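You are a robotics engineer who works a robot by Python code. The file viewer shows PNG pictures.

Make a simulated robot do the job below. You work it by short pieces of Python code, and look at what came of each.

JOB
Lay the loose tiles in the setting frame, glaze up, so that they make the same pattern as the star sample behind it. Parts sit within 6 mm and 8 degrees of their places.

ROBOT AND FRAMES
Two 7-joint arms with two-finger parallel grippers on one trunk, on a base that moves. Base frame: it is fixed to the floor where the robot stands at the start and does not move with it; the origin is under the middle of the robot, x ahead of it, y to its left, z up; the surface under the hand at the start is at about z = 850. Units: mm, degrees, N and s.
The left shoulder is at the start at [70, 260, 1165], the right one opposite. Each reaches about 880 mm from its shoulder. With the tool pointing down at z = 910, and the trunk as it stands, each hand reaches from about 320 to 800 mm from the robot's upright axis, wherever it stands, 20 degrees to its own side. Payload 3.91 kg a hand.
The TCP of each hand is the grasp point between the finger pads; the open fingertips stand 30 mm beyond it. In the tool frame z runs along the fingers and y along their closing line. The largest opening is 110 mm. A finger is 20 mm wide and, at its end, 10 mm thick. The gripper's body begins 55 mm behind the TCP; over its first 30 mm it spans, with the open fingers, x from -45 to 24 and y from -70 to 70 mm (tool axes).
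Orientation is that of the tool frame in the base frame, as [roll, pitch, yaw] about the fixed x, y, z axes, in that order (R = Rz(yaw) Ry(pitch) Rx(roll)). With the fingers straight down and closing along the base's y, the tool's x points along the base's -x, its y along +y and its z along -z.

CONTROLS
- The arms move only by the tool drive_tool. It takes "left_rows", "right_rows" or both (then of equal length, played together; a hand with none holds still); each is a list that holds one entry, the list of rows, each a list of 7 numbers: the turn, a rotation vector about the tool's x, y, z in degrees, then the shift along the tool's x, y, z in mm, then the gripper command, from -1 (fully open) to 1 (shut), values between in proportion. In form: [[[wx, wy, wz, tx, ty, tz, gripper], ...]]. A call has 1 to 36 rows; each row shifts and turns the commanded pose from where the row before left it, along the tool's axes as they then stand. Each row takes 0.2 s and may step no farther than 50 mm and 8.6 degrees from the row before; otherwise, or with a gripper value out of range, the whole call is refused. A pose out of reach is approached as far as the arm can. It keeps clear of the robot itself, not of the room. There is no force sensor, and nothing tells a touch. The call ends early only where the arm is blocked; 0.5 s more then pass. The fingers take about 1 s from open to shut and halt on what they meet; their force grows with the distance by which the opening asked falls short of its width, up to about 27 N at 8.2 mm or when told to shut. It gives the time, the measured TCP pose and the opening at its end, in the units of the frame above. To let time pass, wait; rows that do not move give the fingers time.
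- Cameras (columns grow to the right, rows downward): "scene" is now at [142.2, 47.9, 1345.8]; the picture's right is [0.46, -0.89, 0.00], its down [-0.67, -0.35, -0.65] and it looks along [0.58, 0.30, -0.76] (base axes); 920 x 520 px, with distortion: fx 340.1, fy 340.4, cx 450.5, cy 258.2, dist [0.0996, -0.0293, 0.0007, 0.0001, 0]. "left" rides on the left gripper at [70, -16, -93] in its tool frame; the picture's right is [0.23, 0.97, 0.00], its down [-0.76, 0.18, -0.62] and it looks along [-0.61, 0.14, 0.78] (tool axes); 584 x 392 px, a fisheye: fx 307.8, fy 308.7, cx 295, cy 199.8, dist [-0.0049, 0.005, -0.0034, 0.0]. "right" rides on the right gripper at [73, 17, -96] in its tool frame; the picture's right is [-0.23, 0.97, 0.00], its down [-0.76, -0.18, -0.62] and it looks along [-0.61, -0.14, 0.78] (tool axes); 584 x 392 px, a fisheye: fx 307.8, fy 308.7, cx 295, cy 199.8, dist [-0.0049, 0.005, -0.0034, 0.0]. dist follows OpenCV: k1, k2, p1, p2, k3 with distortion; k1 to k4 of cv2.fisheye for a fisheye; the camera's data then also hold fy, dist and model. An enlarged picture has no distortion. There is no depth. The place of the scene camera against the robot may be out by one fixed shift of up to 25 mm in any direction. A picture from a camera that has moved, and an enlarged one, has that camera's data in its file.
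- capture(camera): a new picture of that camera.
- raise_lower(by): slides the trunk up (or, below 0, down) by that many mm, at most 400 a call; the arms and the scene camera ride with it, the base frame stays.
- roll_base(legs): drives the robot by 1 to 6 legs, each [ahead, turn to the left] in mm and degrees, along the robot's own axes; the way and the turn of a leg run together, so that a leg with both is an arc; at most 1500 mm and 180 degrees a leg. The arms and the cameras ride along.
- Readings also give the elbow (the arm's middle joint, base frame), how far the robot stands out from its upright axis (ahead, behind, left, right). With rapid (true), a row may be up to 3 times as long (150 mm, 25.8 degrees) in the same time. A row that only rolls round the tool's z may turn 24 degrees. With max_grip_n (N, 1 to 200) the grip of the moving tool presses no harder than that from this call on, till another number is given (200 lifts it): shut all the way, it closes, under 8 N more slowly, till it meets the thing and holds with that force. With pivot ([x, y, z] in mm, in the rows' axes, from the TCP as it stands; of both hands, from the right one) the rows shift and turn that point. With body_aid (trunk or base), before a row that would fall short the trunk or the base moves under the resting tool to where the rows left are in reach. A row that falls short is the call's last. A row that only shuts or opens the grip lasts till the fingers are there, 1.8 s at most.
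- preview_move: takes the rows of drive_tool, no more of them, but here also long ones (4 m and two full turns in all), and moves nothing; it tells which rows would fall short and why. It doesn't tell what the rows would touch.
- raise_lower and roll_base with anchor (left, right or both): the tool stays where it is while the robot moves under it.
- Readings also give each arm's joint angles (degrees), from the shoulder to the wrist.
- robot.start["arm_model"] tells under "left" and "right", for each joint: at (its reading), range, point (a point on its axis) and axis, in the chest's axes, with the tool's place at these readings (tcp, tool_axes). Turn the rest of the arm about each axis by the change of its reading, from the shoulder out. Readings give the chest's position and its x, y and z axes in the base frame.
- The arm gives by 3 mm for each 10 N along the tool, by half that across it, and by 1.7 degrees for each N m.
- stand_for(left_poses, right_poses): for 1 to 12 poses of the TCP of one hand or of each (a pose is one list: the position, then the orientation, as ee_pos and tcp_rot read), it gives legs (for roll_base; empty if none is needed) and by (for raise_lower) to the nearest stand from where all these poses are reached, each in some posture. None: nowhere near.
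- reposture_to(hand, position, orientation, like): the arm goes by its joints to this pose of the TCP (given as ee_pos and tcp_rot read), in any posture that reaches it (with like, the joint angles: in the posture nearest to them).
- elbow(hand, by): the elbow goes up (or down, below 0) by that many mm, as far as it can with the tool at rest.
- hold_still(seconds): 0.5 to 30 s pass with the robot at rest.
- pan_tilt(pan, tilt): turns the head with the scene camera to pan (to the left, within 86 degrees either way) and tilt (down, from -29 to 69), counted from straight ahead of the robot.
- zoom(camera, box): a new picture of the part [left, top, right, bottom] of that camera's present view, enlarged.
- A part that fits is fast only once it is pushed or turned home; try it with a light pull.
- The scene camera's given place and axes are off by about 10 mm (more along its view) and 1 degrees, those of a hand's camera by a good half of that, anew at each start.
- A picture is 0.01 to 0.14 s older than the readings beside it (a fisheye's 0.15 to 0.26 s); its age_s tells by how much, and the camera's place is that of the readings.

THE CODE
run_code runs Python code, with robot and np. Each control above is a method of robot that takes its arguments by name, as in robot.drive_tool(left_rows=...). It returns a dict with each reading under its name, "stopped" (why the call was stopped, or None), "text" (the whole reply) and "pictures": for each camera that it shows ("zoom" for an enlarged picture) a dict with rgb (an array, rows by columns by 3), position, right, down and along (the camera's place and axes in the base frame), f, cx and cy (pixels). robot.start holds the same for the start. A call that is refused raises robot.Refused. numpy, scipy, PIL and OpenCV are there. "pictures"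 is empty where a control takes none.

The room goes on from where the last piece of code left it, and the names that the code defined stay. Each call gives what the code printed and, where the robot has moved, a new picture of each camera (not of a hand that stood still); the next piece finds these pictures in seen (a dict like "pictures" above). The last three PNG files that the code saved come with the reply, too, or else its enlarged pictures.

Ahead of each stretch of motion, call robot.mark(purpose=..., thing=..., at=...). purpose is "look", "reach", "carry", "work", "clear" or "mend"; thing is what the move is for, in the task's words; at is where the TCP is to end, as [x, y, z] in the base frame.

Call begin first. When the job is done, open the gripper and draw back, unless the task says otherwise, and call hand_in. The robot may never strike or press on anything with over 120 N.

Request:
begin()

```text
The code runs in /workdir/runs/start0.
time: 0.0
left_ee_pos: [364.2, 431.9, 1126.4]
left_tcp_rot: [-180.0, 0.0, 179.9]
left_width: 110.3
left_joint angles: [-7.6, 133.4, 18.5, 125.5, -66.7, 37.9, 143.9]
left_elbow: [136.7, 527.7, 1427.4]
right_ee_pos: [455.0, 45.8, 1137.4]
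right_tcp_rot: [-180.0, 0.0, 180.0]
right_width: 109.9
right_joint angles: [135.6, -7.2, -109.3, 88.1, -65.1, 46.0, -172.1]
right_elbow: [334.7, -185.7, 1424.5]
trunk travel left (down, up): [-675.0, 265.0]
robot x, y, heading: [2.9, 1.3, 0.4]
stands out: [502.0, 284.0, 612.0, 323.0]
chest position: [0.2, -0.2, 1169.5]
chest axes: [[1.0, 0.0, -0.0001], [0.0, 1.0, -0.0002], [0.0001, 0.0002, 1.0]]
head pan, tilt: [27.4, 49.4]
at 0 s; pictures: scene, right, left
```

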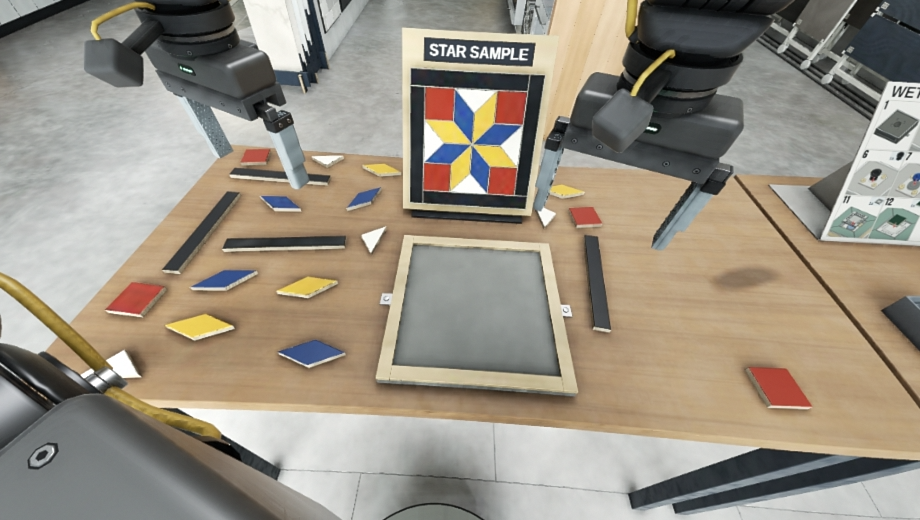

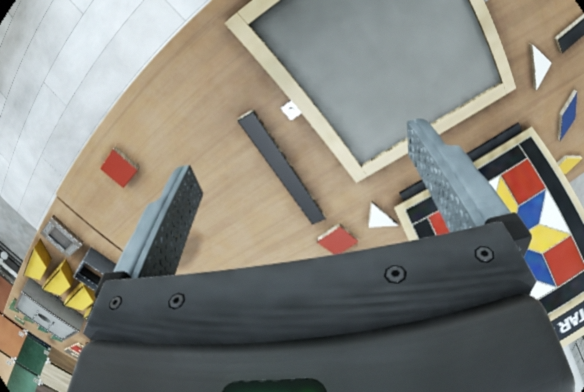

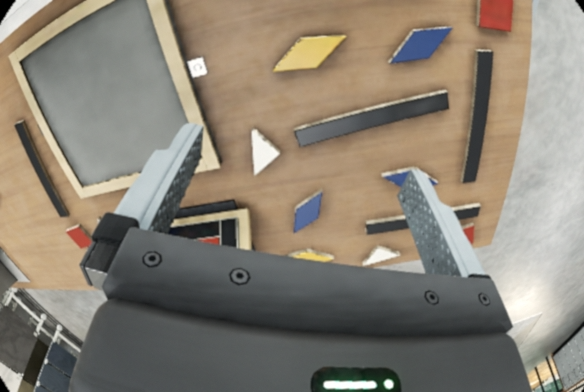

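```python
import json
for k,v in robot.start.items():
    if k not in('pictures',): print(k, v if k!='text' else '')
for c,p in robot.start['pictures'].items():
    print(c,{k:(v if k!='rgb' else v.shape) for k,v in p.items()})
z=robot.zoom(camera='scene',box=[380,20,570,230])
print(z['text'])
z2=robot.zoom(camera='scene',box=[70,130,400,400])
z3=robot.zoom(camera='scene',box=[360,170,660,420])
```

```text
stopped None
text 
time 0.0
left_ee_pos [364.2, 431.9, 1126.4]
left_tcp_rot [-180.0, 0.0, 179.9]
left_width 110.3
left_joint angles [-7.6, 133.4, 18.5, 125.5, -66.7, 37.9, 143.9]
left_elbow [136.7, 527.7, 1427.4]
right_ee_pos [455.0, 45.8, 1137.4]
right_tcp_rot [-180.0, 0.0, 180.0]
right_width 109.9
right_joint angles [135.6, -7.2, -109.3, 88.1, -65.1, 46.0, -172.1]
right_elbow [334.7, -185.7, 1424.5]
trunk travel left (down, up) [-675.0, 265.0]
robot x, y, heading [2.9, 1.3, 0.4]
stands out [502.0, 284.0, 612.0, 323.0]
chest position [0.2, -0.2, 1169.5]
chest axes [[1.0, 0.0, -0.0001], [0.0, 1.0, -0.0002], [0.0001, 0.0002, 1.0]]
head pan, tilt [27.4, 49.4]
arm_model {'left': {'at': [-7.6, 133.37, 18.48, 125.49, -66.75, 37.85, 143.9], 'range': [[-66.0, 170.0], [-23.0, 147.0], [-147.0, 147.0], [2.0, 144.0], [-84.0, 84.0], [-115.0, 115.0], [-172.0, 172.0]], 'point': [[69.8, 187.5, -3.9], [69.8, 259.9, -3.9], [80.2, 342.4, 73.4], [134.3, 528.1, 257.0], [325.2, 403.5, 203.7], [363.7, 431.6, 142.5], [363.7, 431.6, 87.5]], 'axis': [[0.0, -1.0, -0.0002], [0.9912, 0.0, -0.1322], [-0.0908, -0.7268, -0.6809], [0.223, 0.6515, -0.7251], [-0.6375, -0.4653, -0.6141], [-0.5896, 0.8077, 0.0], [-0.0005, -0.0003, 1.0]], 'slides': [False, False, False, False, False, False, False], 'tcp': [363.8, 431.6, -47.5], 'tool_axes': [[-1.0, -0.0005, -0.0005], [-0.0005, 1.0, 0.0003], [0.0005, 0.0003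, -1.0]]}, 'right': {'at': [135.65, -7.23, -109.28, 88.13, -65.09, 45.99, -172.12], 'range': [[-66.0, 170.0], [-23.0, 147.0], [-147.0, 147.0], [2.0, 144.0], [-84.0, 84.0], [-115.0, 115.0], [-172.0, 172.0]], 'point': [[69.8, -188.1, -4.0], [69.8, -260.4, -4.0], [148.6, -246.2, 76.6], [337.0, -183.8, 254.7], [399.1, 37.3, 209.2], [454.3, 45.0, 155.3], [454.3, 45.0, 100.3]], 'axis': [[0.0, -1.0, -0.0002], [0.7151, 0.0002, -0.699], [0.6934, 0.1257, 0.7095], [-0.7041, 0.3274, 0.6301], [0.6881, 0.0951, 0.7194], [-0.1372, 0.9905, 0.0003], [0.0001, 0.0003, -1.0]], 'slides': [False, False, False, False, False, False, False], 'tcp': [454.3, 45.0, -34.7], 'tool_axes': [[-1.0, -0.0001, -0.0001], [-0.0001, 1.0, 0.0003], [0.0001, 0.0003, -1.0]]}}
scene {'position': array([ 142.2,   47.9, 1345.8]), 'right': array([ 4.595e-01, -8.882e-01,  1.000e-04]), 'down': array([-0.6747, -0.3492, -0.6503]), 'along': array([ 0.5776,  0.2987, -0.7597]), 'f': 340.1, 'cx': 450.5, 'cy': 258.2, 'fy': 340.4, 'dist': array([ 0.0996, -0.0293,  0.0007,  0.0001,  0.    ]), 'model': 'radial', 'age_s': 0.032, 'rgb': (520, 920, 3)}
right {'position': array([ 382. ,   63.1, 1234.9]), 'right': array([ 0.2269,  0.9739, -0.0011]), 'down': array([ 0.762 , -0.1769,  0.6229]), 'along': array([ 0.6065, -0.1422, -0.7823]), 'f': 307.8, 'cx': 295.0, 'cy': 199.8, 'fy': 308.7, 'dist': array([-0.0049,  0.005 , -0.0034,  0.    ]), 'model': 'fisheye', 'age_s': 0.19, 'rgb': (392, 584, 3)}
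left {'position': array([ 294.7,  415.7, 1217.8]), 'right': array([-2.283e-01,  9.736e-01,  3.000e-04]), 'down': array([0.7617, 0.1785, 0.6229]), 'along': array([ 0.6063,  0.1425, -0.7823]), 'f': 307.8, 'cx': 295.0, 'cy': 199.8, 'fy': 308.7, 'dist': array([-0.0049,  0.005 , -0.0034,  0.    ]), 'model': 'fisheye', 'age_s': 0.195, 'rgb': (392, 584, 3)}
2.57 times; it has an f, cx and cy of its own
at 0 s; pictures: 002_zoom.png, 003_zoom.png, 004_zoom.png
```

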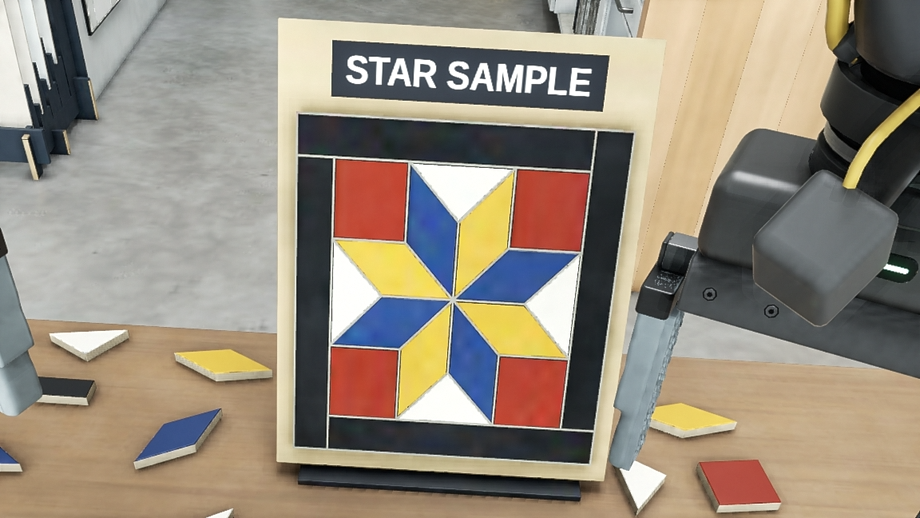

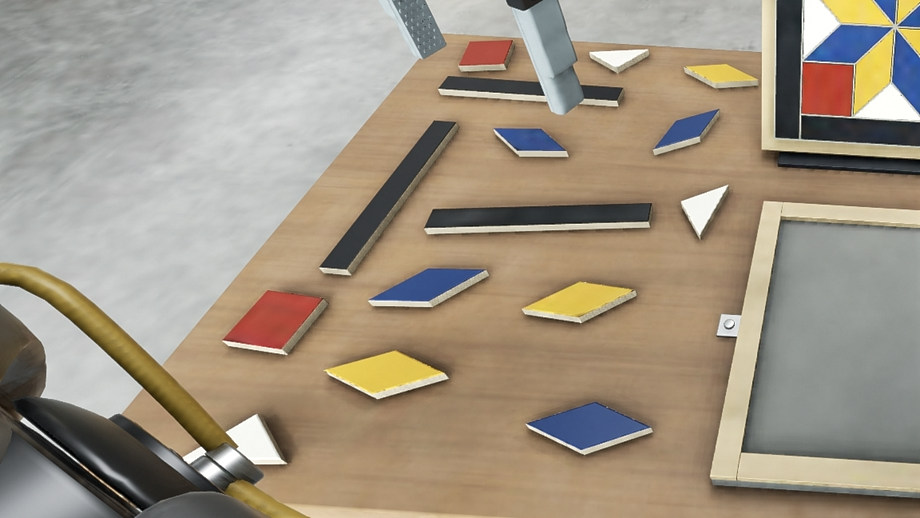

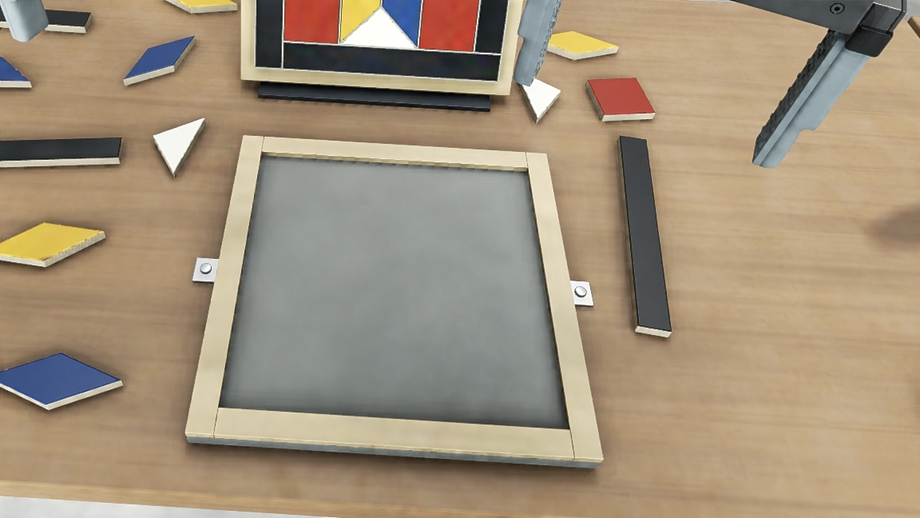

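```python
import cv2, numpy as np
from PIL import Image
from scipy.spatial.transform import Rotation as Rot
def camR(p): return np.array([p['right'],p['down'],p['along']],float)
def proj(p,P):
    P=np.asarray(P,float); sh=P.shape[:-1]
    Q=(P.reshape(-1,3)-p['position'])@camR(p).T
    z=np.where(Q[:,2]>1e-6,Q[:,2],1e-6)
    x=Q[:,0]/z;y=Q[:,1]/z
    m=p.get('model'); d=p.get('dist')
    if m=='fisheye':
        r=np.hypot(Q[:,0],Q[:,1])+1e-12; th=np.arctan2(r,Q[:,2])
        td=th*(1+d[0]*th**2+d[1]*th**4+d[2]*th**6+d[3]*th**8)
        x=Q[:,0]/r*td;y=Q[:,1]/r*td
    elif m=='radial':
        r2=np.minimum(x*x+y*y,3.2); k=1+d[0]*r2+d[1]*r2*r2+d[4]*r2**3
        x,y=x*k+2*d[2]*x*y+d[3]*(r2+2*x*x), y*k+d[2]*(r2+2*y*y)+2*d[3]*x*y
    return np.stack([p['f']*x+p['cx'],p.get('fy',p['f'])*y+p['cy']],-1).reshape(sh+(2,))
def ray(p,uv):
    uv=np.asarray(uv,float).reshape(-1,2)
    x=(uv[:,0]-p['cx'])/p['f'];y=(uv[:,1]-p['cy'])/p.get('fy',p['f'])
    m=p.get('model'); d=p.get('dist')
    if m=='fisheye':
        td=np.hypot(x,y)+1e-12; th=td.copy()
        for i in range(20): th=td/(1+d[0]*th**2+d[1]*th**4+d[2]*th**6+d[3]*th**8)
        D=np.stack([x/td*np.sin(th),y/td*np.sin(th),np.cos(th)],-1)
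    else:
        if m=='radial':
            x0,y0=x.copy(),y.copy()
            for i in range(40):
                r2=x*x+y*y;k=1+d[0]*r2+d[1]*r2*r2+d[4]*r2**3
                x,y=(x0-(2*d[2]*x*y+d[3]*(r2+2*x*x)))/k,(y0-(d[2]*(r2+2*y*y)+2*d[3]*x*y))/k
        D=np.stack([x,y,np.ones_like(x)],-1)
    D=D@camR(p); return D/np.linalg.norm(D,axis=1)[:,None]
def onz(p,uv,z):
    D=ray(p,uv); t=(z-p['position'][2])/D[:,2]
    return p['position']+D*t[:,None]
def save(im,name): Image.fromarray(np.ascontiguousarray(im).astype(np.uint8)).save(name)
def meta(p): return {k:(v if k!='rgb' else v.shape) for k,v in p.items()}
print(meta(z['pictures']['zoom']))
print(meta(z2['pictures']['zoom']))
S0=robot.start['pictures']
def ortho(p,z,xr,yr,s=1.0,ang=0):
    # image up=+a axis, left=+b axis ; axes rotated by ang
    a=np.arange(xr[1],xr[0],-1/s); b=np.arange(yr[1],yr[0],-1/s)
    A,B=np.meshgrid(a,b,indexing='ij'); c,sn=np.cos(np.radians(ang)),np.sin(np.radians(ang))
    P=np.stack([A*c-B*sn,A*sn+B*c,np.full_like(A,z)],-1)
    uv=proj(p,P).astype(np.float32)
    return cv2.remap(p['rgb'],uv[...,0],uv[...,1],cv2.INTER_CUBIC)
for c in S0:
    save(ortho(S0[c],856,(100,900),(-300,1000),1.0),f'o_{c}.png')
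```

```text
{'position': array([ 142.2,   47.9, 1345.8]), 'right': array([ 4.595e-01, -8.882e-01,  1.000e-04]), 'down': array([-0.6747, -0.3492, -0.6503]), 'along': array([ 0.5776,  0.2987, -0.7597]), 'f': 874.1, 'cx': 398.3, 'cy': 589.0, 'age_s': 0.032, 'rgb': (518, 920, 3)}
{'position': array([ 142.2,   47.9, 1345.8]), 'right': array([ 4.595e-01, -8.882e-01,  1.000e-04]), 'down': array([-0.6747, -0.3492, -0.6503]), 'along': array([ 0.5776,  0.2987, -0.7597]), 'f': 663.2, 'cx': 853.8, 'cy': 246.2, 'age_s': 0.032, 'rgb': (518, 920, 3)}
at 0 s; pictures: o_scene.png, o_right.png, o_left.png
```

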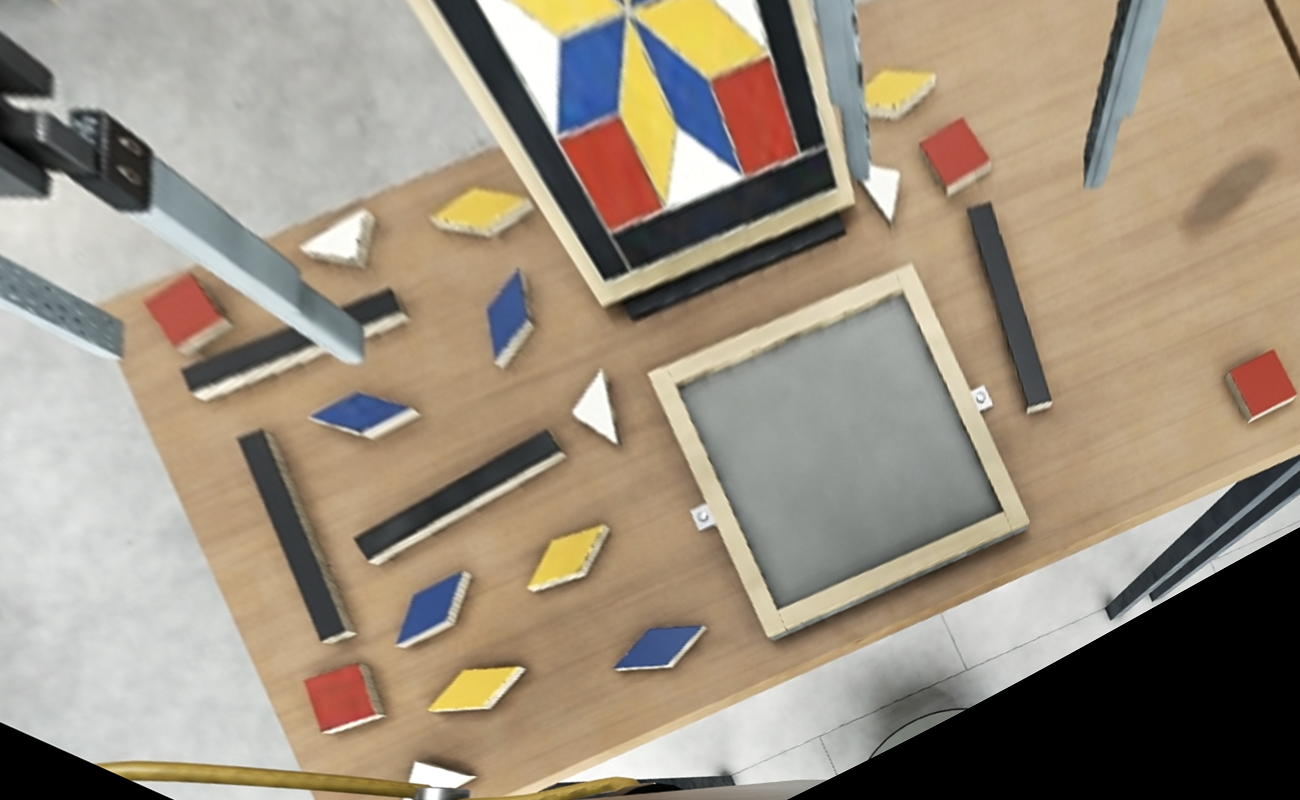

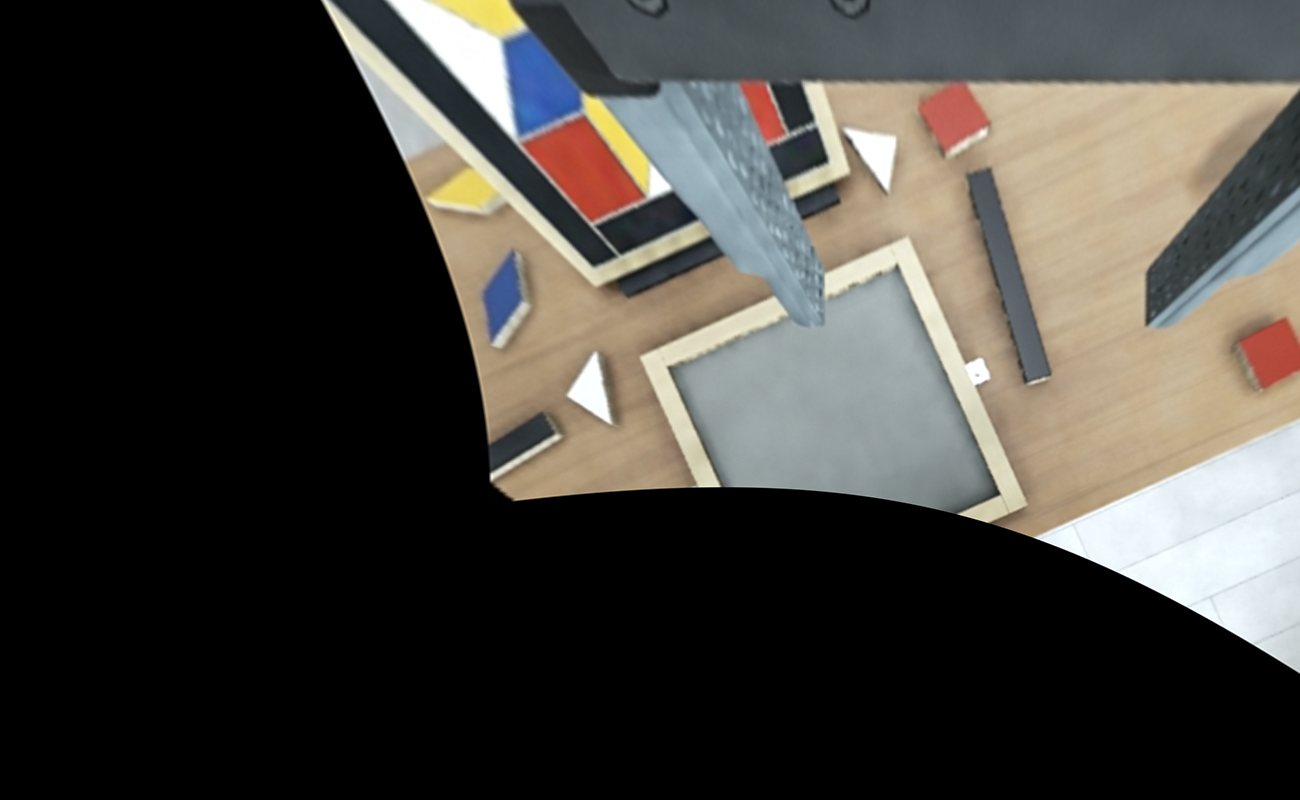

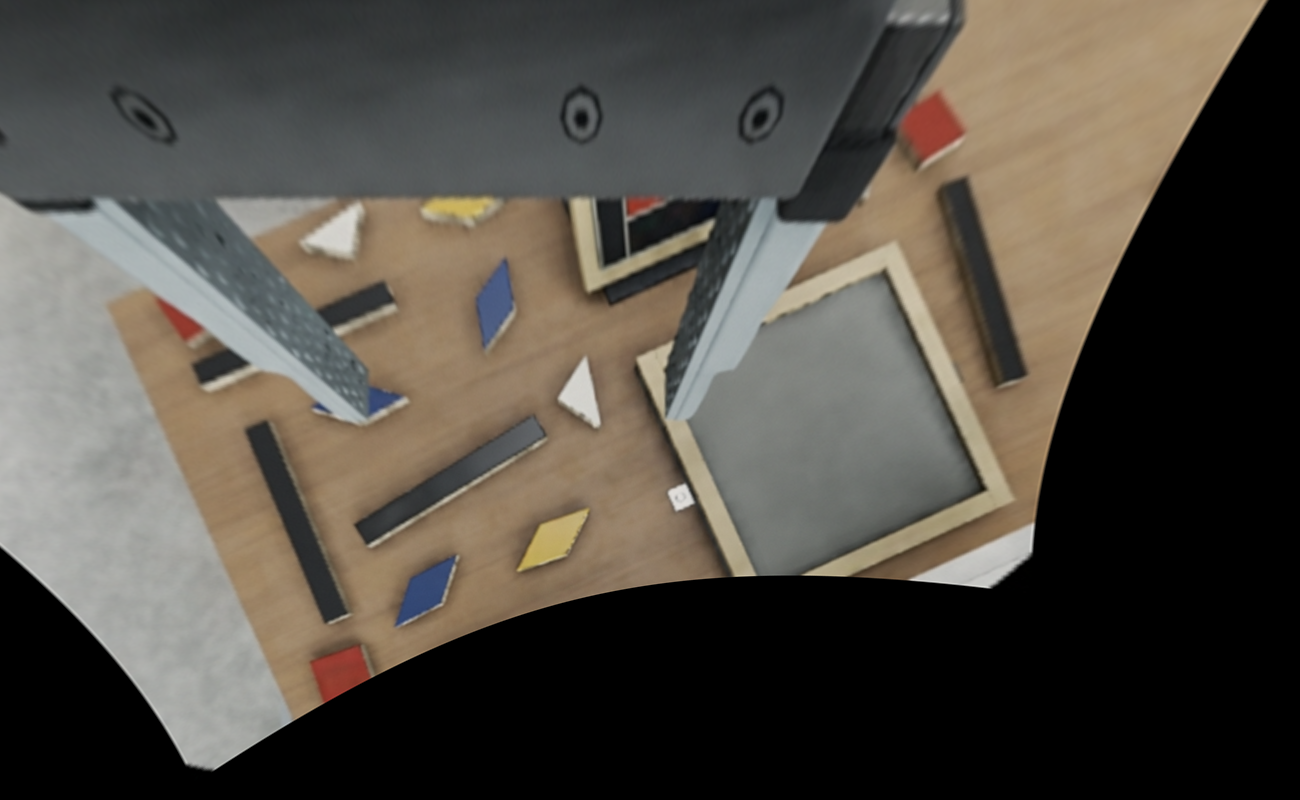

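```python
import time
t=time.time()
def Z(cam,box): return robot.zoom(camera=cam,box=[int(round(b)) for b in box])['pictures']['zoom']
a=Z('scene',[400,80,550,200]); print(meta(a)); 
b=Z('scene',[270,270,423,356]); print(meta(b))
c=Z('left',[250,10,400,110]); print(meta(c))
print(time.time()-t)
```

```text
{'position': array([ 142.2,   47.9, 1345.8]), 'right': array([ 4.595e-01, -8.882e-01,  1.000e-04]), 'down': array([-0.6747, -0.3492, -0.6503]), 'along': array([ 0.5776,  0.2987, -0.7597]), 'f': 1511.6, 'cx': 352.8, 'cy': 773.0, 'age_s': 0.032, 'rgb': (518, 920, 3)}
{'position': array([ 142.2,   47.9, 1345.8]), 'right': array([ 4.595e-01, -8.882e-01,  1.000e-04]), 'down': array([-0.6747, -0.3492, -0.6503]), 'along': array([ 0.5776,  0.2987, -0.7597]), 'f': 2061.3, 'cx': 1076.2, 'cy': -69.3, 'age_s': 0.032, 'rgb': (518, 920, 3)}
{'position': array([ 294.7,  415.7, 1217.8]), 'right': array([-2.283e-01,  9.736e-01,  3.000e-04]), 'down': array([0.7617, 0.1785, 0.6229]), 'along': array([ 0.6063,  0.1425, -0.7823]), 'f': 1003.9, 'cx': 170.3, 'cy': 815.7, 'age_s': 0.195, 'rgb': (584, 584, 3)}
4.386323690414429
at 0 s; pictures: 005_zoom.png, 006_zoom.png, 007_zoom.png
```

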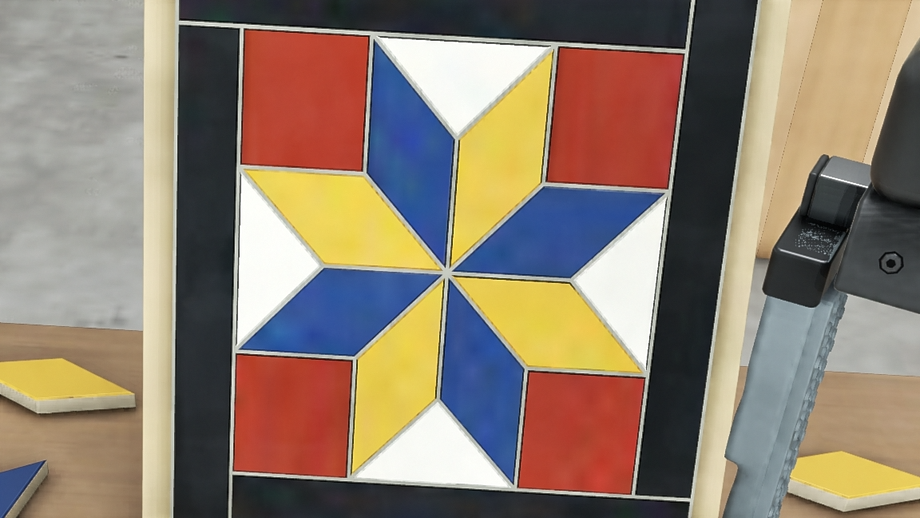

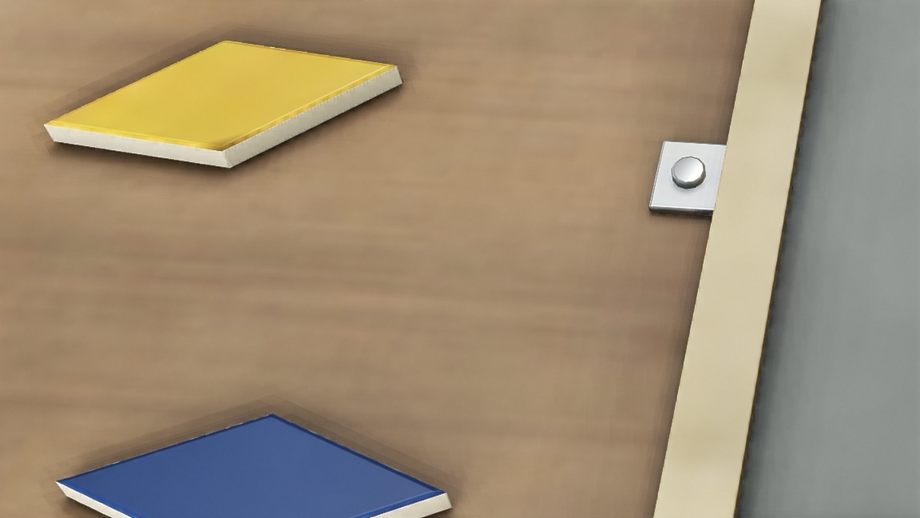

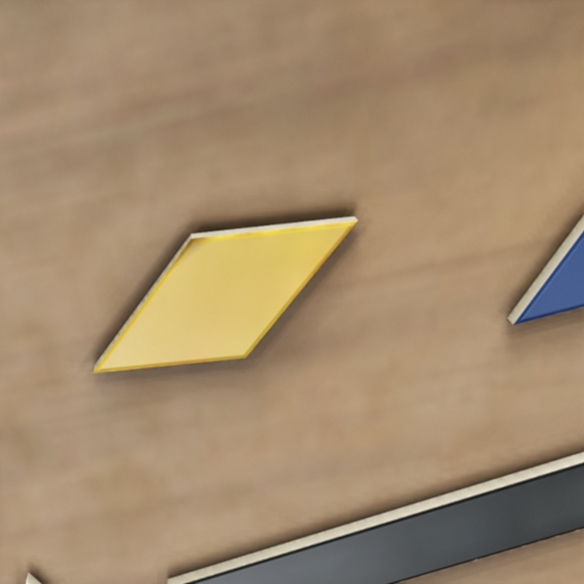

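```python
g0={'R1':(185,310),'R2':(338,697),'R3':(955,152),'R4':(1260,383),'W1':(345,238),'W2':(598,408),'W3':(882,188),'W4':(435,780),
'Y1':(480,210),'Y2':(568,556),'Y3':(477,689),'Y4':(897,92),'B1':(508,316),'B2':(363,412),'B3':(433,608),'B4':(660,647),
'K1':(290,338),'K2':(290,535),'K3':(456,492),'K4':(1008,305),'Fa':(675,383),'Fb':(903,285),'Fc':(1008,515),'Fd':(778,615)}
G0={k:np.array([900-v,1000-u,856.]) for k,(u,v) in g0.items()}
def zoom_at(cam,p,P,rad,minhalf=None):
    # enlarged picture around world point P (radius rad mm) ; p = current full picture data
    a=np.linspace(0,2*np.pi,16); pts=np.asarray(P)+np.stack([np.cos(a),np.sin(a),0*a],-1)*rad
    uv=proj(p,pts); H,W=p['rgb'].shape[:2]
    lo=uv.min(0);hi=uv.max(0)
    lo=np.maximum(lo,0);hi=np.minimum(hi,[W,H])
    if (hi-lo).min()<10: return None
    return Z(cam,[lo[0],lo[1],hi[0],hi[1]])
ZS={}
for k,P in G0.items():
    ZS['scene',k]=zoom_at('scene',S0['scene'],P,125 if k[0]=='K' else 65)
for cam,ks,off in (('left',['W1','W2','Y2','B1','B3','K2','K3','K4','R3','Fa','Fb','Fc','R2','K1'],[18,10,0]),('right',['W2','W3','B1','R3','R4','K4','Fa','Fb','Fc'],[22,3,0])):
    for k in ks:
        try: ZS[cam,k]=zoom_at(cam,S0[cam],G0[k]+off,125 if k[0]=='K' else 65)
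        except Exception as e: print(cam,k,e)
def opatch(p,P,rad,s=4,z=None):
    return ortho(p,P[2] if z is None else z,(P[0]-rad,P[0]+rad),(P[1]-rad,P[1]+rad),s)
def sheet(ims,labels,ncol,sz):
    out=[]
    for im,l in zip(ims,labels):
        im=cv2.resize(im,(sz,sz),interpolation=cv2.INTER_AREA).copy(); cv2.putText(im,str(l),(4,18),cv2.FONT_HERSHEY_SIMPLEX,0.6,(0,255,0),2); out.append(im)
    while len(out)%ncol: out.append(np.zeros_like(out[0]))
    return np.vstack([np.hstack(out[i:i+ncol]) for i in range(0,len(out),ncol)])
ks=[k for k in G0]
save(sheet([opatch(ZS['scene',k],G0[k],125 if k[0]=='K' else 65) for k in ks],ks,6,300),'sh1.png')
ks=[k for k in ZS if k[0]!='scene']
save(sheet([opatch(ZS[k],G0[k[1]]+[20,7,0],125 if k[1][0]=='K' else 65) for k in ks],ks,6,300),'sh2.png')
```

```text
at 0 s; pictures: sh1.png, sh2.png
```

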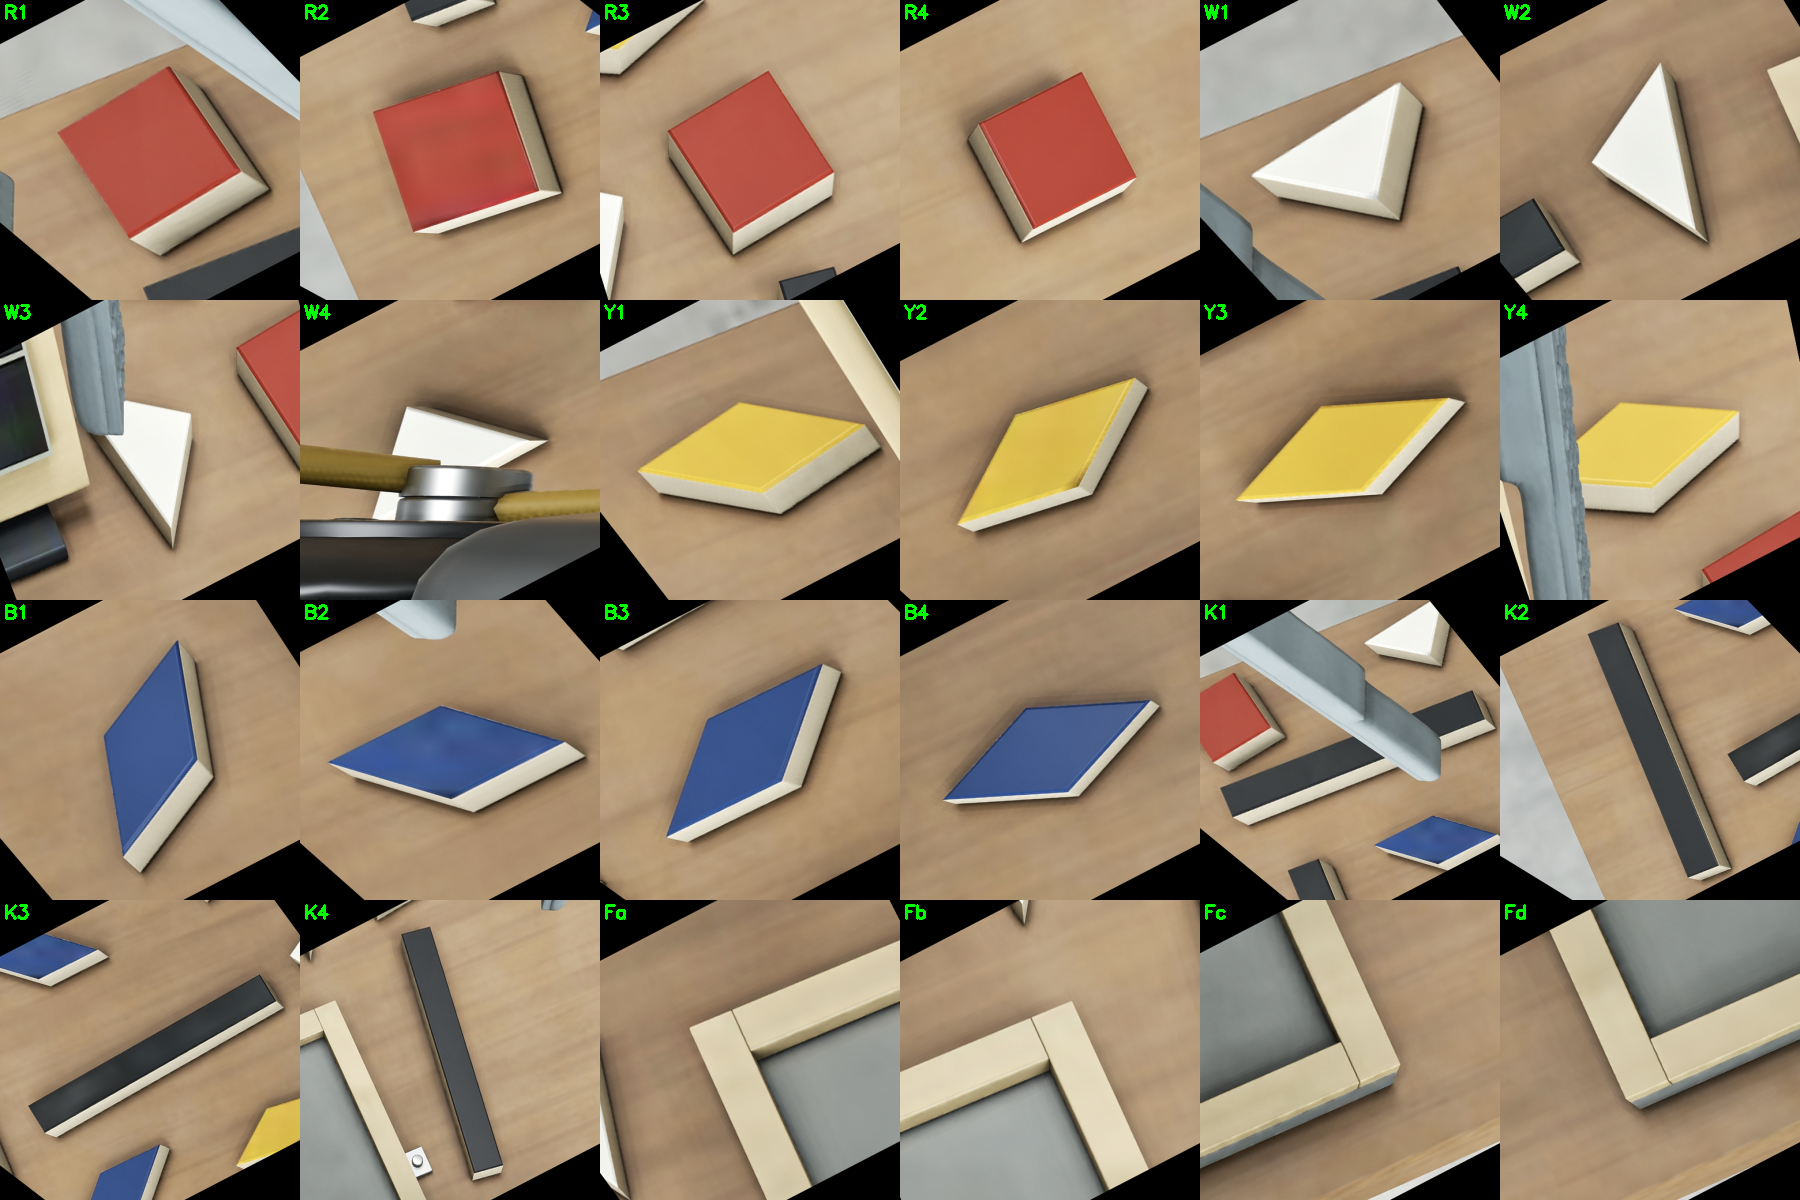

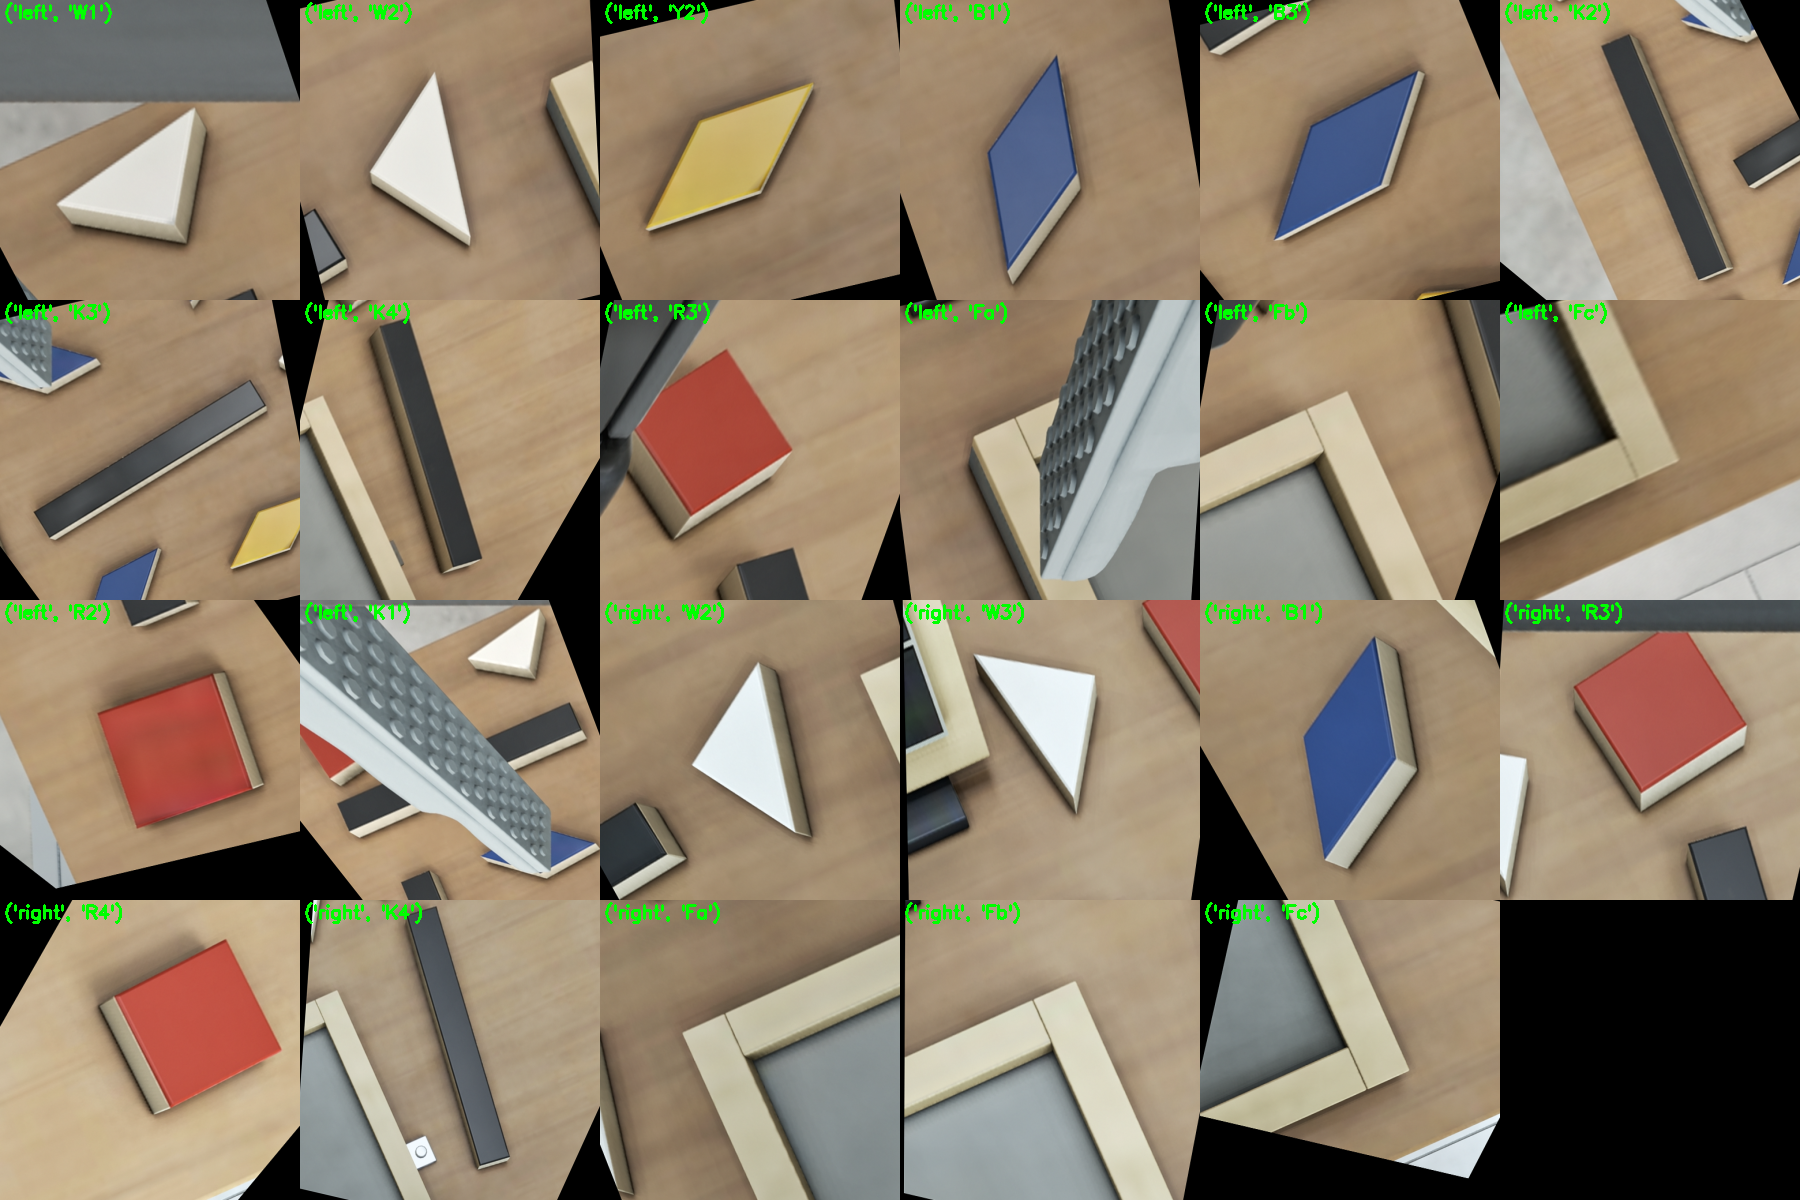

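```python
from scipy.ndimage import map_coordinates, gaussian_filter
from scipy.optimize import least_squares
def feat(im,c):
    f=im.astype(np.float32); R,G,B=f[...,0],f[...,1],f[...,2]
    if c=='R': return ((R-G)/(R+G+8)-0.12)/0.33
    if c=='Y': return ((G-B)/(G+B+8)-0.11)/0.27
    if c=='B': return ((B-R)/(B+R+8)+0.2)/0.6
    if c=='W': return (B-150)/85
    if c=='K': return (150-R)/85
SH={'R':54.,'D':53.,'W':52.,'KL':214.,'KW':22.}
def poly(c,SH_=None):
    s=SH_ or SH
    if c=='R': h=s['R']/2; return np.array([[h,h],[-h,h],[-h,-h],[h,-h]])
    if c in 'YB': a=s['D']; l=a*np.cos(np.pi/8); w=a*np.sin(np.pi/8); return np.array([[l,0],[0,w],[-l,0],[0,-w]])
    if c=='W': a=s['W']; h=a/np.sqrt(2); r=a*(1-1/np.sqrt(2)); return np.array([[h-r,0],[-r,h],[-r,-h]])  # origin=incentre, +x to right-angle corner
    if c=='K': return np.array([[1,1],[-1,1],[-1,-1],[1,-1]])*[s['KL']/2,s['KW']/2]
def R2(t): t=np.radians(t); return np.array([[np.cos(t),-np.sin(t)],[np.sin(t),np.cos(t)]])
def wpoly(c,pose,SH_=None): return poly(c,SH_)@R2(pose[2]).T+np.asarray(pose[:2])
def initpose(p,c,P,rad,s=3):
    im=opatch(p,P,rad,s); F=gaussian_filter(feat(im,c),1)*(im.sum(2)>0)
    m=(F>(0.75 if c=='W' else 0.55)).astype(np.uint8)
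    n,lab,st,ce=cv2.connectedComponentsWithStats(m)
    best=None
    for th in range(0,360 if c=='W' else (90 if c=='R' else 180),3):
        q=poly(c)@R2(th).T; r=int(np.abs(q).max()*s)+8
        T=np.zeros((2*r+1,2*r+1),np.float32); cv2.fillPoly(T,[np.round(np.stack([r-q[:,1]*s,r-q[:,0]*s],-1)).astype(np.int32)],1)
        T=T-0.6*(cv2.dilate(T,np.ones((11,11)))-T)
        C=cv2.filter2D(m.astype(np.float32),-1,T,borderType=cv2.BORDER_CONSTANT)
        i=np.unravel_index(C.argmax(),C.shape)
        if best is None or C[i]>best[0]: best=(C[i],P[0]+rad-i[0]/s,P[1]+rad-i[1]/s,th)
    return np.array(best[1:],float)
def edgepts(p,c,pose,z,rng=3.0,step=2.0):
    # returns (edge index, uv) of the glaze outline
    F=gaussian_filter(feat(p['rgb'],c),0.7); H,W=F.shape
    V=wpoly(c,pose); out=[]
    ts=np.arange(-rng,rng+1e-6,0.1)
    for i in range(len(V)):
        a,b=V[i],V[(i+1)%len(V)]; L=np.linalg.norm(b-a); d=(b-a)/L; n=np.array([d[1],-d[0]])
        for s in np.arange(4,L-3.9,step if L<100 else step*2.5):
            Q=a+d*s+ts[:,None]*n; uv=proj(p,np.c_[Q,np.full(len(Q),z)])
            if uv.min()<2 or uv[:,0].max()>W-3 or uv[:,1].max()>H-3: continue
            f=map_coordinates(F,[uv[:,1],uv[:,0]],order=1)
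            if f[:6].mean()<0.6: continue
            g=-np.gradient(gaussian_filter(f,1.5)); 
            top=f[:6].mean()
            if f[-6:].mean()>top-0.22: continue
            # first strong fall
            j=np.argmax(g); 
            for jj in range(2,j):
                if g[jj]>0.55*g[j] and g[jj]>=g[jj-1] and g[jj]>=g[jj+1]: j=jj;break
            if j<2 or j>len(ts)-3: continue
            den=g[j-1]-2*g[j]+g[j+1]; dj=0.5*(g[j-1]-g[j+1])/den if den<0 else 0
            out.append((i,*(uv[j]+dj*(uv[j+1]-uv[j-1])/2)))
    return np.array(out).reshape(-1,3)
def eres(c,pose,Q,idx,SH_=None):
    V=wpoly(c,pose,SH_); a=V[idx]; d=V[(idx+1)%len(V)]-a; d/=np.linalg.norm(d,axis=1)[:,None]
    return (Q[:,0]-a[:,0])*d[:,1]-(Q[:,1]-a[:,1])*d[:,0]
def fit1(p,c,pose,z,free=False):
    pose=np.array(pose,float)
    for rng in (4,3,2.5):
        E=edgepts(p,c,pose,z,rng)
        if len(E)<8: return pose,E,None
        Q=onz(p,E[:,1:],z); idx=E[:,0].astype(int)
        r=least_squares(lambda x:np.r_[eres(c,x[:3],Q,idx)-x[3],1e-2*(x[:3]-pose),0.1*x[3]],np.r_[pose,0],loss='soft_l1',f_scale=0.2); pose=r.x[:3]
    return pose,E,(r.x[3],np.median(np.abs(r.fun[:len(E)])))
M0={}
for (cam,k),p in ZS.items():
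    if k[0]=='F' or p is None: continue
    P=G0[k]+([0,0,0] if cam=='scene' else [20,7,0])
    ip=initpose(p,k[0],P,125 if k[0]=='K' else 65,2)
    pose,E,q=fit1(p,k[0],ip,856)
    M0[cam,k]=(pose,E); print(cam,k,pose.round(1),np.bincount(E[:,0].astype(int)),np.round(q,2) if q else None)
```

```text
scene R1 [589.2 815.5  32.7] [24 24 24 24] [0.93 0.32]
scene R2 [202.5 659.6  18.4] [24 24 24 24] [1.05 0.61]
scene R3 [747.3  44.7  31.9] [24 24 24 24] [-1.18  0.38]
scene R4 [ 516.8 -263.1   26.5] [18 24 20 24] [-1.46  0.23]
scene W1 [658.8 656.2 212.8] [23 33 23] [0.75 0.18]
scene W2 [490.1 405.4 101.3] [23 33 23] [0.76 0.19]
scene W3 [716.1 117.5 305.1] [13 22 23] [-0.25  0.01]
scene W4 [117.9 566.4 164.3] [15 28  7] [0.41 0.04]
scene Y1 [691.2 519.7 101.2] [23 23 23 23] [0.38 0.11]
scene Y2 [343.7 433.7 129.3] [23 23 23 23] [0.38 0.17]
scene Y3 [211.4 526.7 115.3] [23 23 23 23] [0.62 0.19]
scene Y4 [810.2 109.2 108. ] [13 23 23 12] [-0.47  0.12]
scene B1 [585.  491.9 165.9] [23 23 23 23] [0.16 0.17]
scene B2 [487.2 638.9  94.8] [23 23 23 23] [0.47 0.18]
scene B3 [292.  569.5 137.7] [23 23 23 23] [0.58 0.12]
scene B4 [253.1 341.4 115.5] [23 23 23 23] [0.18 0.05]
scene K1 [557.9 711.4 111.2] [32  0 31  8] [2.19 0.03]
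scene K2 [365.4 708.   22.4] [14  0  2  6] [1.94 0.01]
scene K3 [404.3 543.9 119.6] [42  0 42  8] [2.14 0.04]
scene K4 [599.4  -8.4  17. ] [41  8 41] [1.46 0.05]
left W1 [667.1 664.  215. ] [23 33 23] [0.12 0.02]
left W2 [507.  422.9 102.2] [23 33 23] [-0.03  0.01]
left Y2 [361.7 448.1 131. ] [20  0  1 11] [-0.24  0.01]
left B1 [598.5 506.9 167.2] [23 23 23 23] [-0.47  0.02]
left B3 [309.8 575.8 139.7] [23 23 23 23] [-0.44  0.02]
left K2 [379.2 705.6  22.6] [42  8 42  8] [1.71 0.08]
left K3 [422.4 548.7 121.4] [33  0 27  8] [1.71 0.04]
left K4 [617.8  13.9  17. ] [41  3 41  8] [1.77 0.07]
left R3 [775.6  70.   33. ] [20 24 24 17] [-0.83  0.06]
left R2 [222.7 658.3  19. ] [24 24 24 24] [-0.56  0.03]
left K1 [568.1 709.3 113.5] [25  8 23  8] [1.66 0.19]
right W2 [510.1 412.7 102.1] [23 33 23] [0.45 0.02]
right W3 [751.6 123.8 305. ] [23 33 23] [0.53 0.03]
right B1 [605.1 499.2 167.5] [23 23 23 23] [0.22 0.03]
right R3 [787.2  47.9  32.7] [ 1 15 22 21] [0.26 0.03]
right R4 [ 548.7 -273.7   27. ] [24 24 24 24] [0.07 0.07]
right K4 [629.2  -9.1  16.4] [ 0  0 42  8] [0.   0.04]
at 0 s; pictures: none, as the robot has not moved
```

```python
SH.update(KL=218,KW=25)
OBS=[]  # dict(view,cam,obj,idx,dirs(cam frame))
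VIEWS={}
def addview(vid,cam,p): VIEWS[vid]=dict(cam=cam,pos=np.array(p['position'],float),R=Rot.from_matrix(camR(p)).as_matrix())
def addobs(vid,obj,p,E,z='table'):
    D=ray(p,E[:,1:])@np.linalg.inv(camR(p))
    OBS.append(dict(view=vid,obj=obj,idx=E[:,0].astype(int),D=D/np.linalg.norm(D,axis=1)[:,None],z=z))
for cam in S0: addview(cam+'0',cam,S0[cam])
TP={}
for (cam,k),(pose,E) in M0.items():
    p=ZS[cam,k]
    if (cam,k) in (('left','Y2'),('right','K4'),('right','R3')): continue
    if cam=='scene' and k=='K2': pose=np.array([365,711,22.])
    pose,E,q=fit1(p,k[0],pose,856)
    addobs(cam+'0',k,p,E)
    if cam=='scene': TP[k]=pose+[20,8,0]
CAL={c:np.zeros(6) for c in S0}
VC={}
GP=dict(zt=858.,g=0.5)
def vpose(vid,CAL_=None,vc=None):
    v=VIEWS[vid]; c=(CAL_ or CAL)[v['cam']]
    R=Rot.from_rotvec(np.radians(c[3:])).as_matrix()@v['R']; pos=v['pos']+c[:3]@v['R']
    if vc is not None:
        pos=pos+vc[:3]; R=R@Rot.from_rotvec(np.radians(vc[3:])).as_matrix()
    return pos,R
def tile_res(o,pos,R,pose,z,g,sh):
    c=o['obj'][0]; D=o['D']@R; V=wpoly(c,pose,sh); idx=o['idx']
    a=V[idx]; d=V[(idx+1)%len(V)]-a; d/=np.linalg.norm(d,axis=1)[:,None]
    facing=-(D[:,0]*d[:,1]-D[:,1]*d[:,0])>0
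    zz=z-g*facing
    A=np.c_[a,zz]-pos; N=np.cross(A,np.c_[d,np.zeros(len(d))]); N/=np.linalg.norm(N,axis=1)[:,None]
    return (N*D).sum(1)*np.linalg.norm(A,axis=1)
def BA0():
    ks=list(TP); cams=list(CAL); sk=list(SH)
    x0=np.r_[np.concatenate([CAL[c] for c in cams]),GP['zt'],GP['g'],[SH[s] for s in sk],np.concatenate([TP[k] for k in ks])]
    def un(x):
        return {c:x[6*i:6*i+6] for i,c in enumerate(cams)},x[18],x[19],dict(zip(sk,x[20:25])),{k:x[25+3*i:28+3*i] for i,k in enumerate(ks)}
    def f(x):
        cal,zt,g,sh,tp=un(x); vp={v:vpose(v,cal) for v in VIEWS}
        r=[tile_res(o,*vp[o['view']],tp[o['obj']],zt,g,sh)/0.3 for o in OBS]
        for c in cams: r.append(cal[c]/([15,15,18,.7,.7,.7] if c=='scene' else [3,3,4,.4,.4,.4]))
        return np.concatenate(r)
    r=least_squares(f,x0,loss='soft_l1'); cal,zt,g,sh,tp=un(r.x)
    CAL.update(cal);GP.update(zt=zt,g=g);SH.update(sh);TP.update(tp)
    print('med',np.median(np.abs(r.fun))*0.3,GP,SH); print({c:v.round(2) for c,v in CAL.items()})
BA0()
for k in TP: print(k,TP[k].round(1))
a=Z('scene',[270,130,330,200]); b=Z('scene',[630,190,720,260]); c=Z('left',[120,110,240,240])
```

```text
med 0.011629363512972142 {'zt': np.float64(1133.575342159622), 'g': np.float64(0.07379076620935529)} {'R': np.float64(13.158147367953756), 'D': np.float64(12.955317587462341), 'W': np.float64(13.005514455585825), 'KL': np.float64(52.81005862851823), 'KW': np.float64(6.332276737198003)}
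{'scene': array([ 5.7160e+01, -6.8220e+01,  1.7803e+02, -7.0000e-02, -1.5800e+00,
        1.1200e+00]), 'right': array([  7.73, -12.65,   0.94,  -0.35,  -0.02,   0.19]), 'left': array([-2.652e+02,  1.180e+00, -7.170e+00,  1.000e-01,  2.200e-01,
       -7.000e-02])}
R1 [427.4 254.9  34. ]
R2 [334.2 217.2  18.8]
R3 [472.6  69.2  32.8]
R4 [415.   -9.4  27.3]
W1 [445.5 218.4 215. ]
W2 [405.1 158.1 101.8]
W3 [463.9  87.7 305.3]
W4 [313.9 195.4 164.1]
Y1 [454.5 186.  103.8]
Y2 [368.8 164.6 130.9]
Y3 [336.4 186.2 116.4]
Y4 [488.3  85.4 110.6]
B1 [428.2 179.1 167.1]
B2 [403.3 213.5  96.3]
B3 [355.9 196.5 139.5]
B4 [346.7 142.3 116.4]
K1 [420.7 229.8 113.5]
K2 [373.4 228.9  22.5]
K3 [383.7 190.3 121.3]
K4 [433.7  55.6  16.7]
at 0 s; pictures: 055_zoom.png, 056_zoom.png, 057_zoom.png
```

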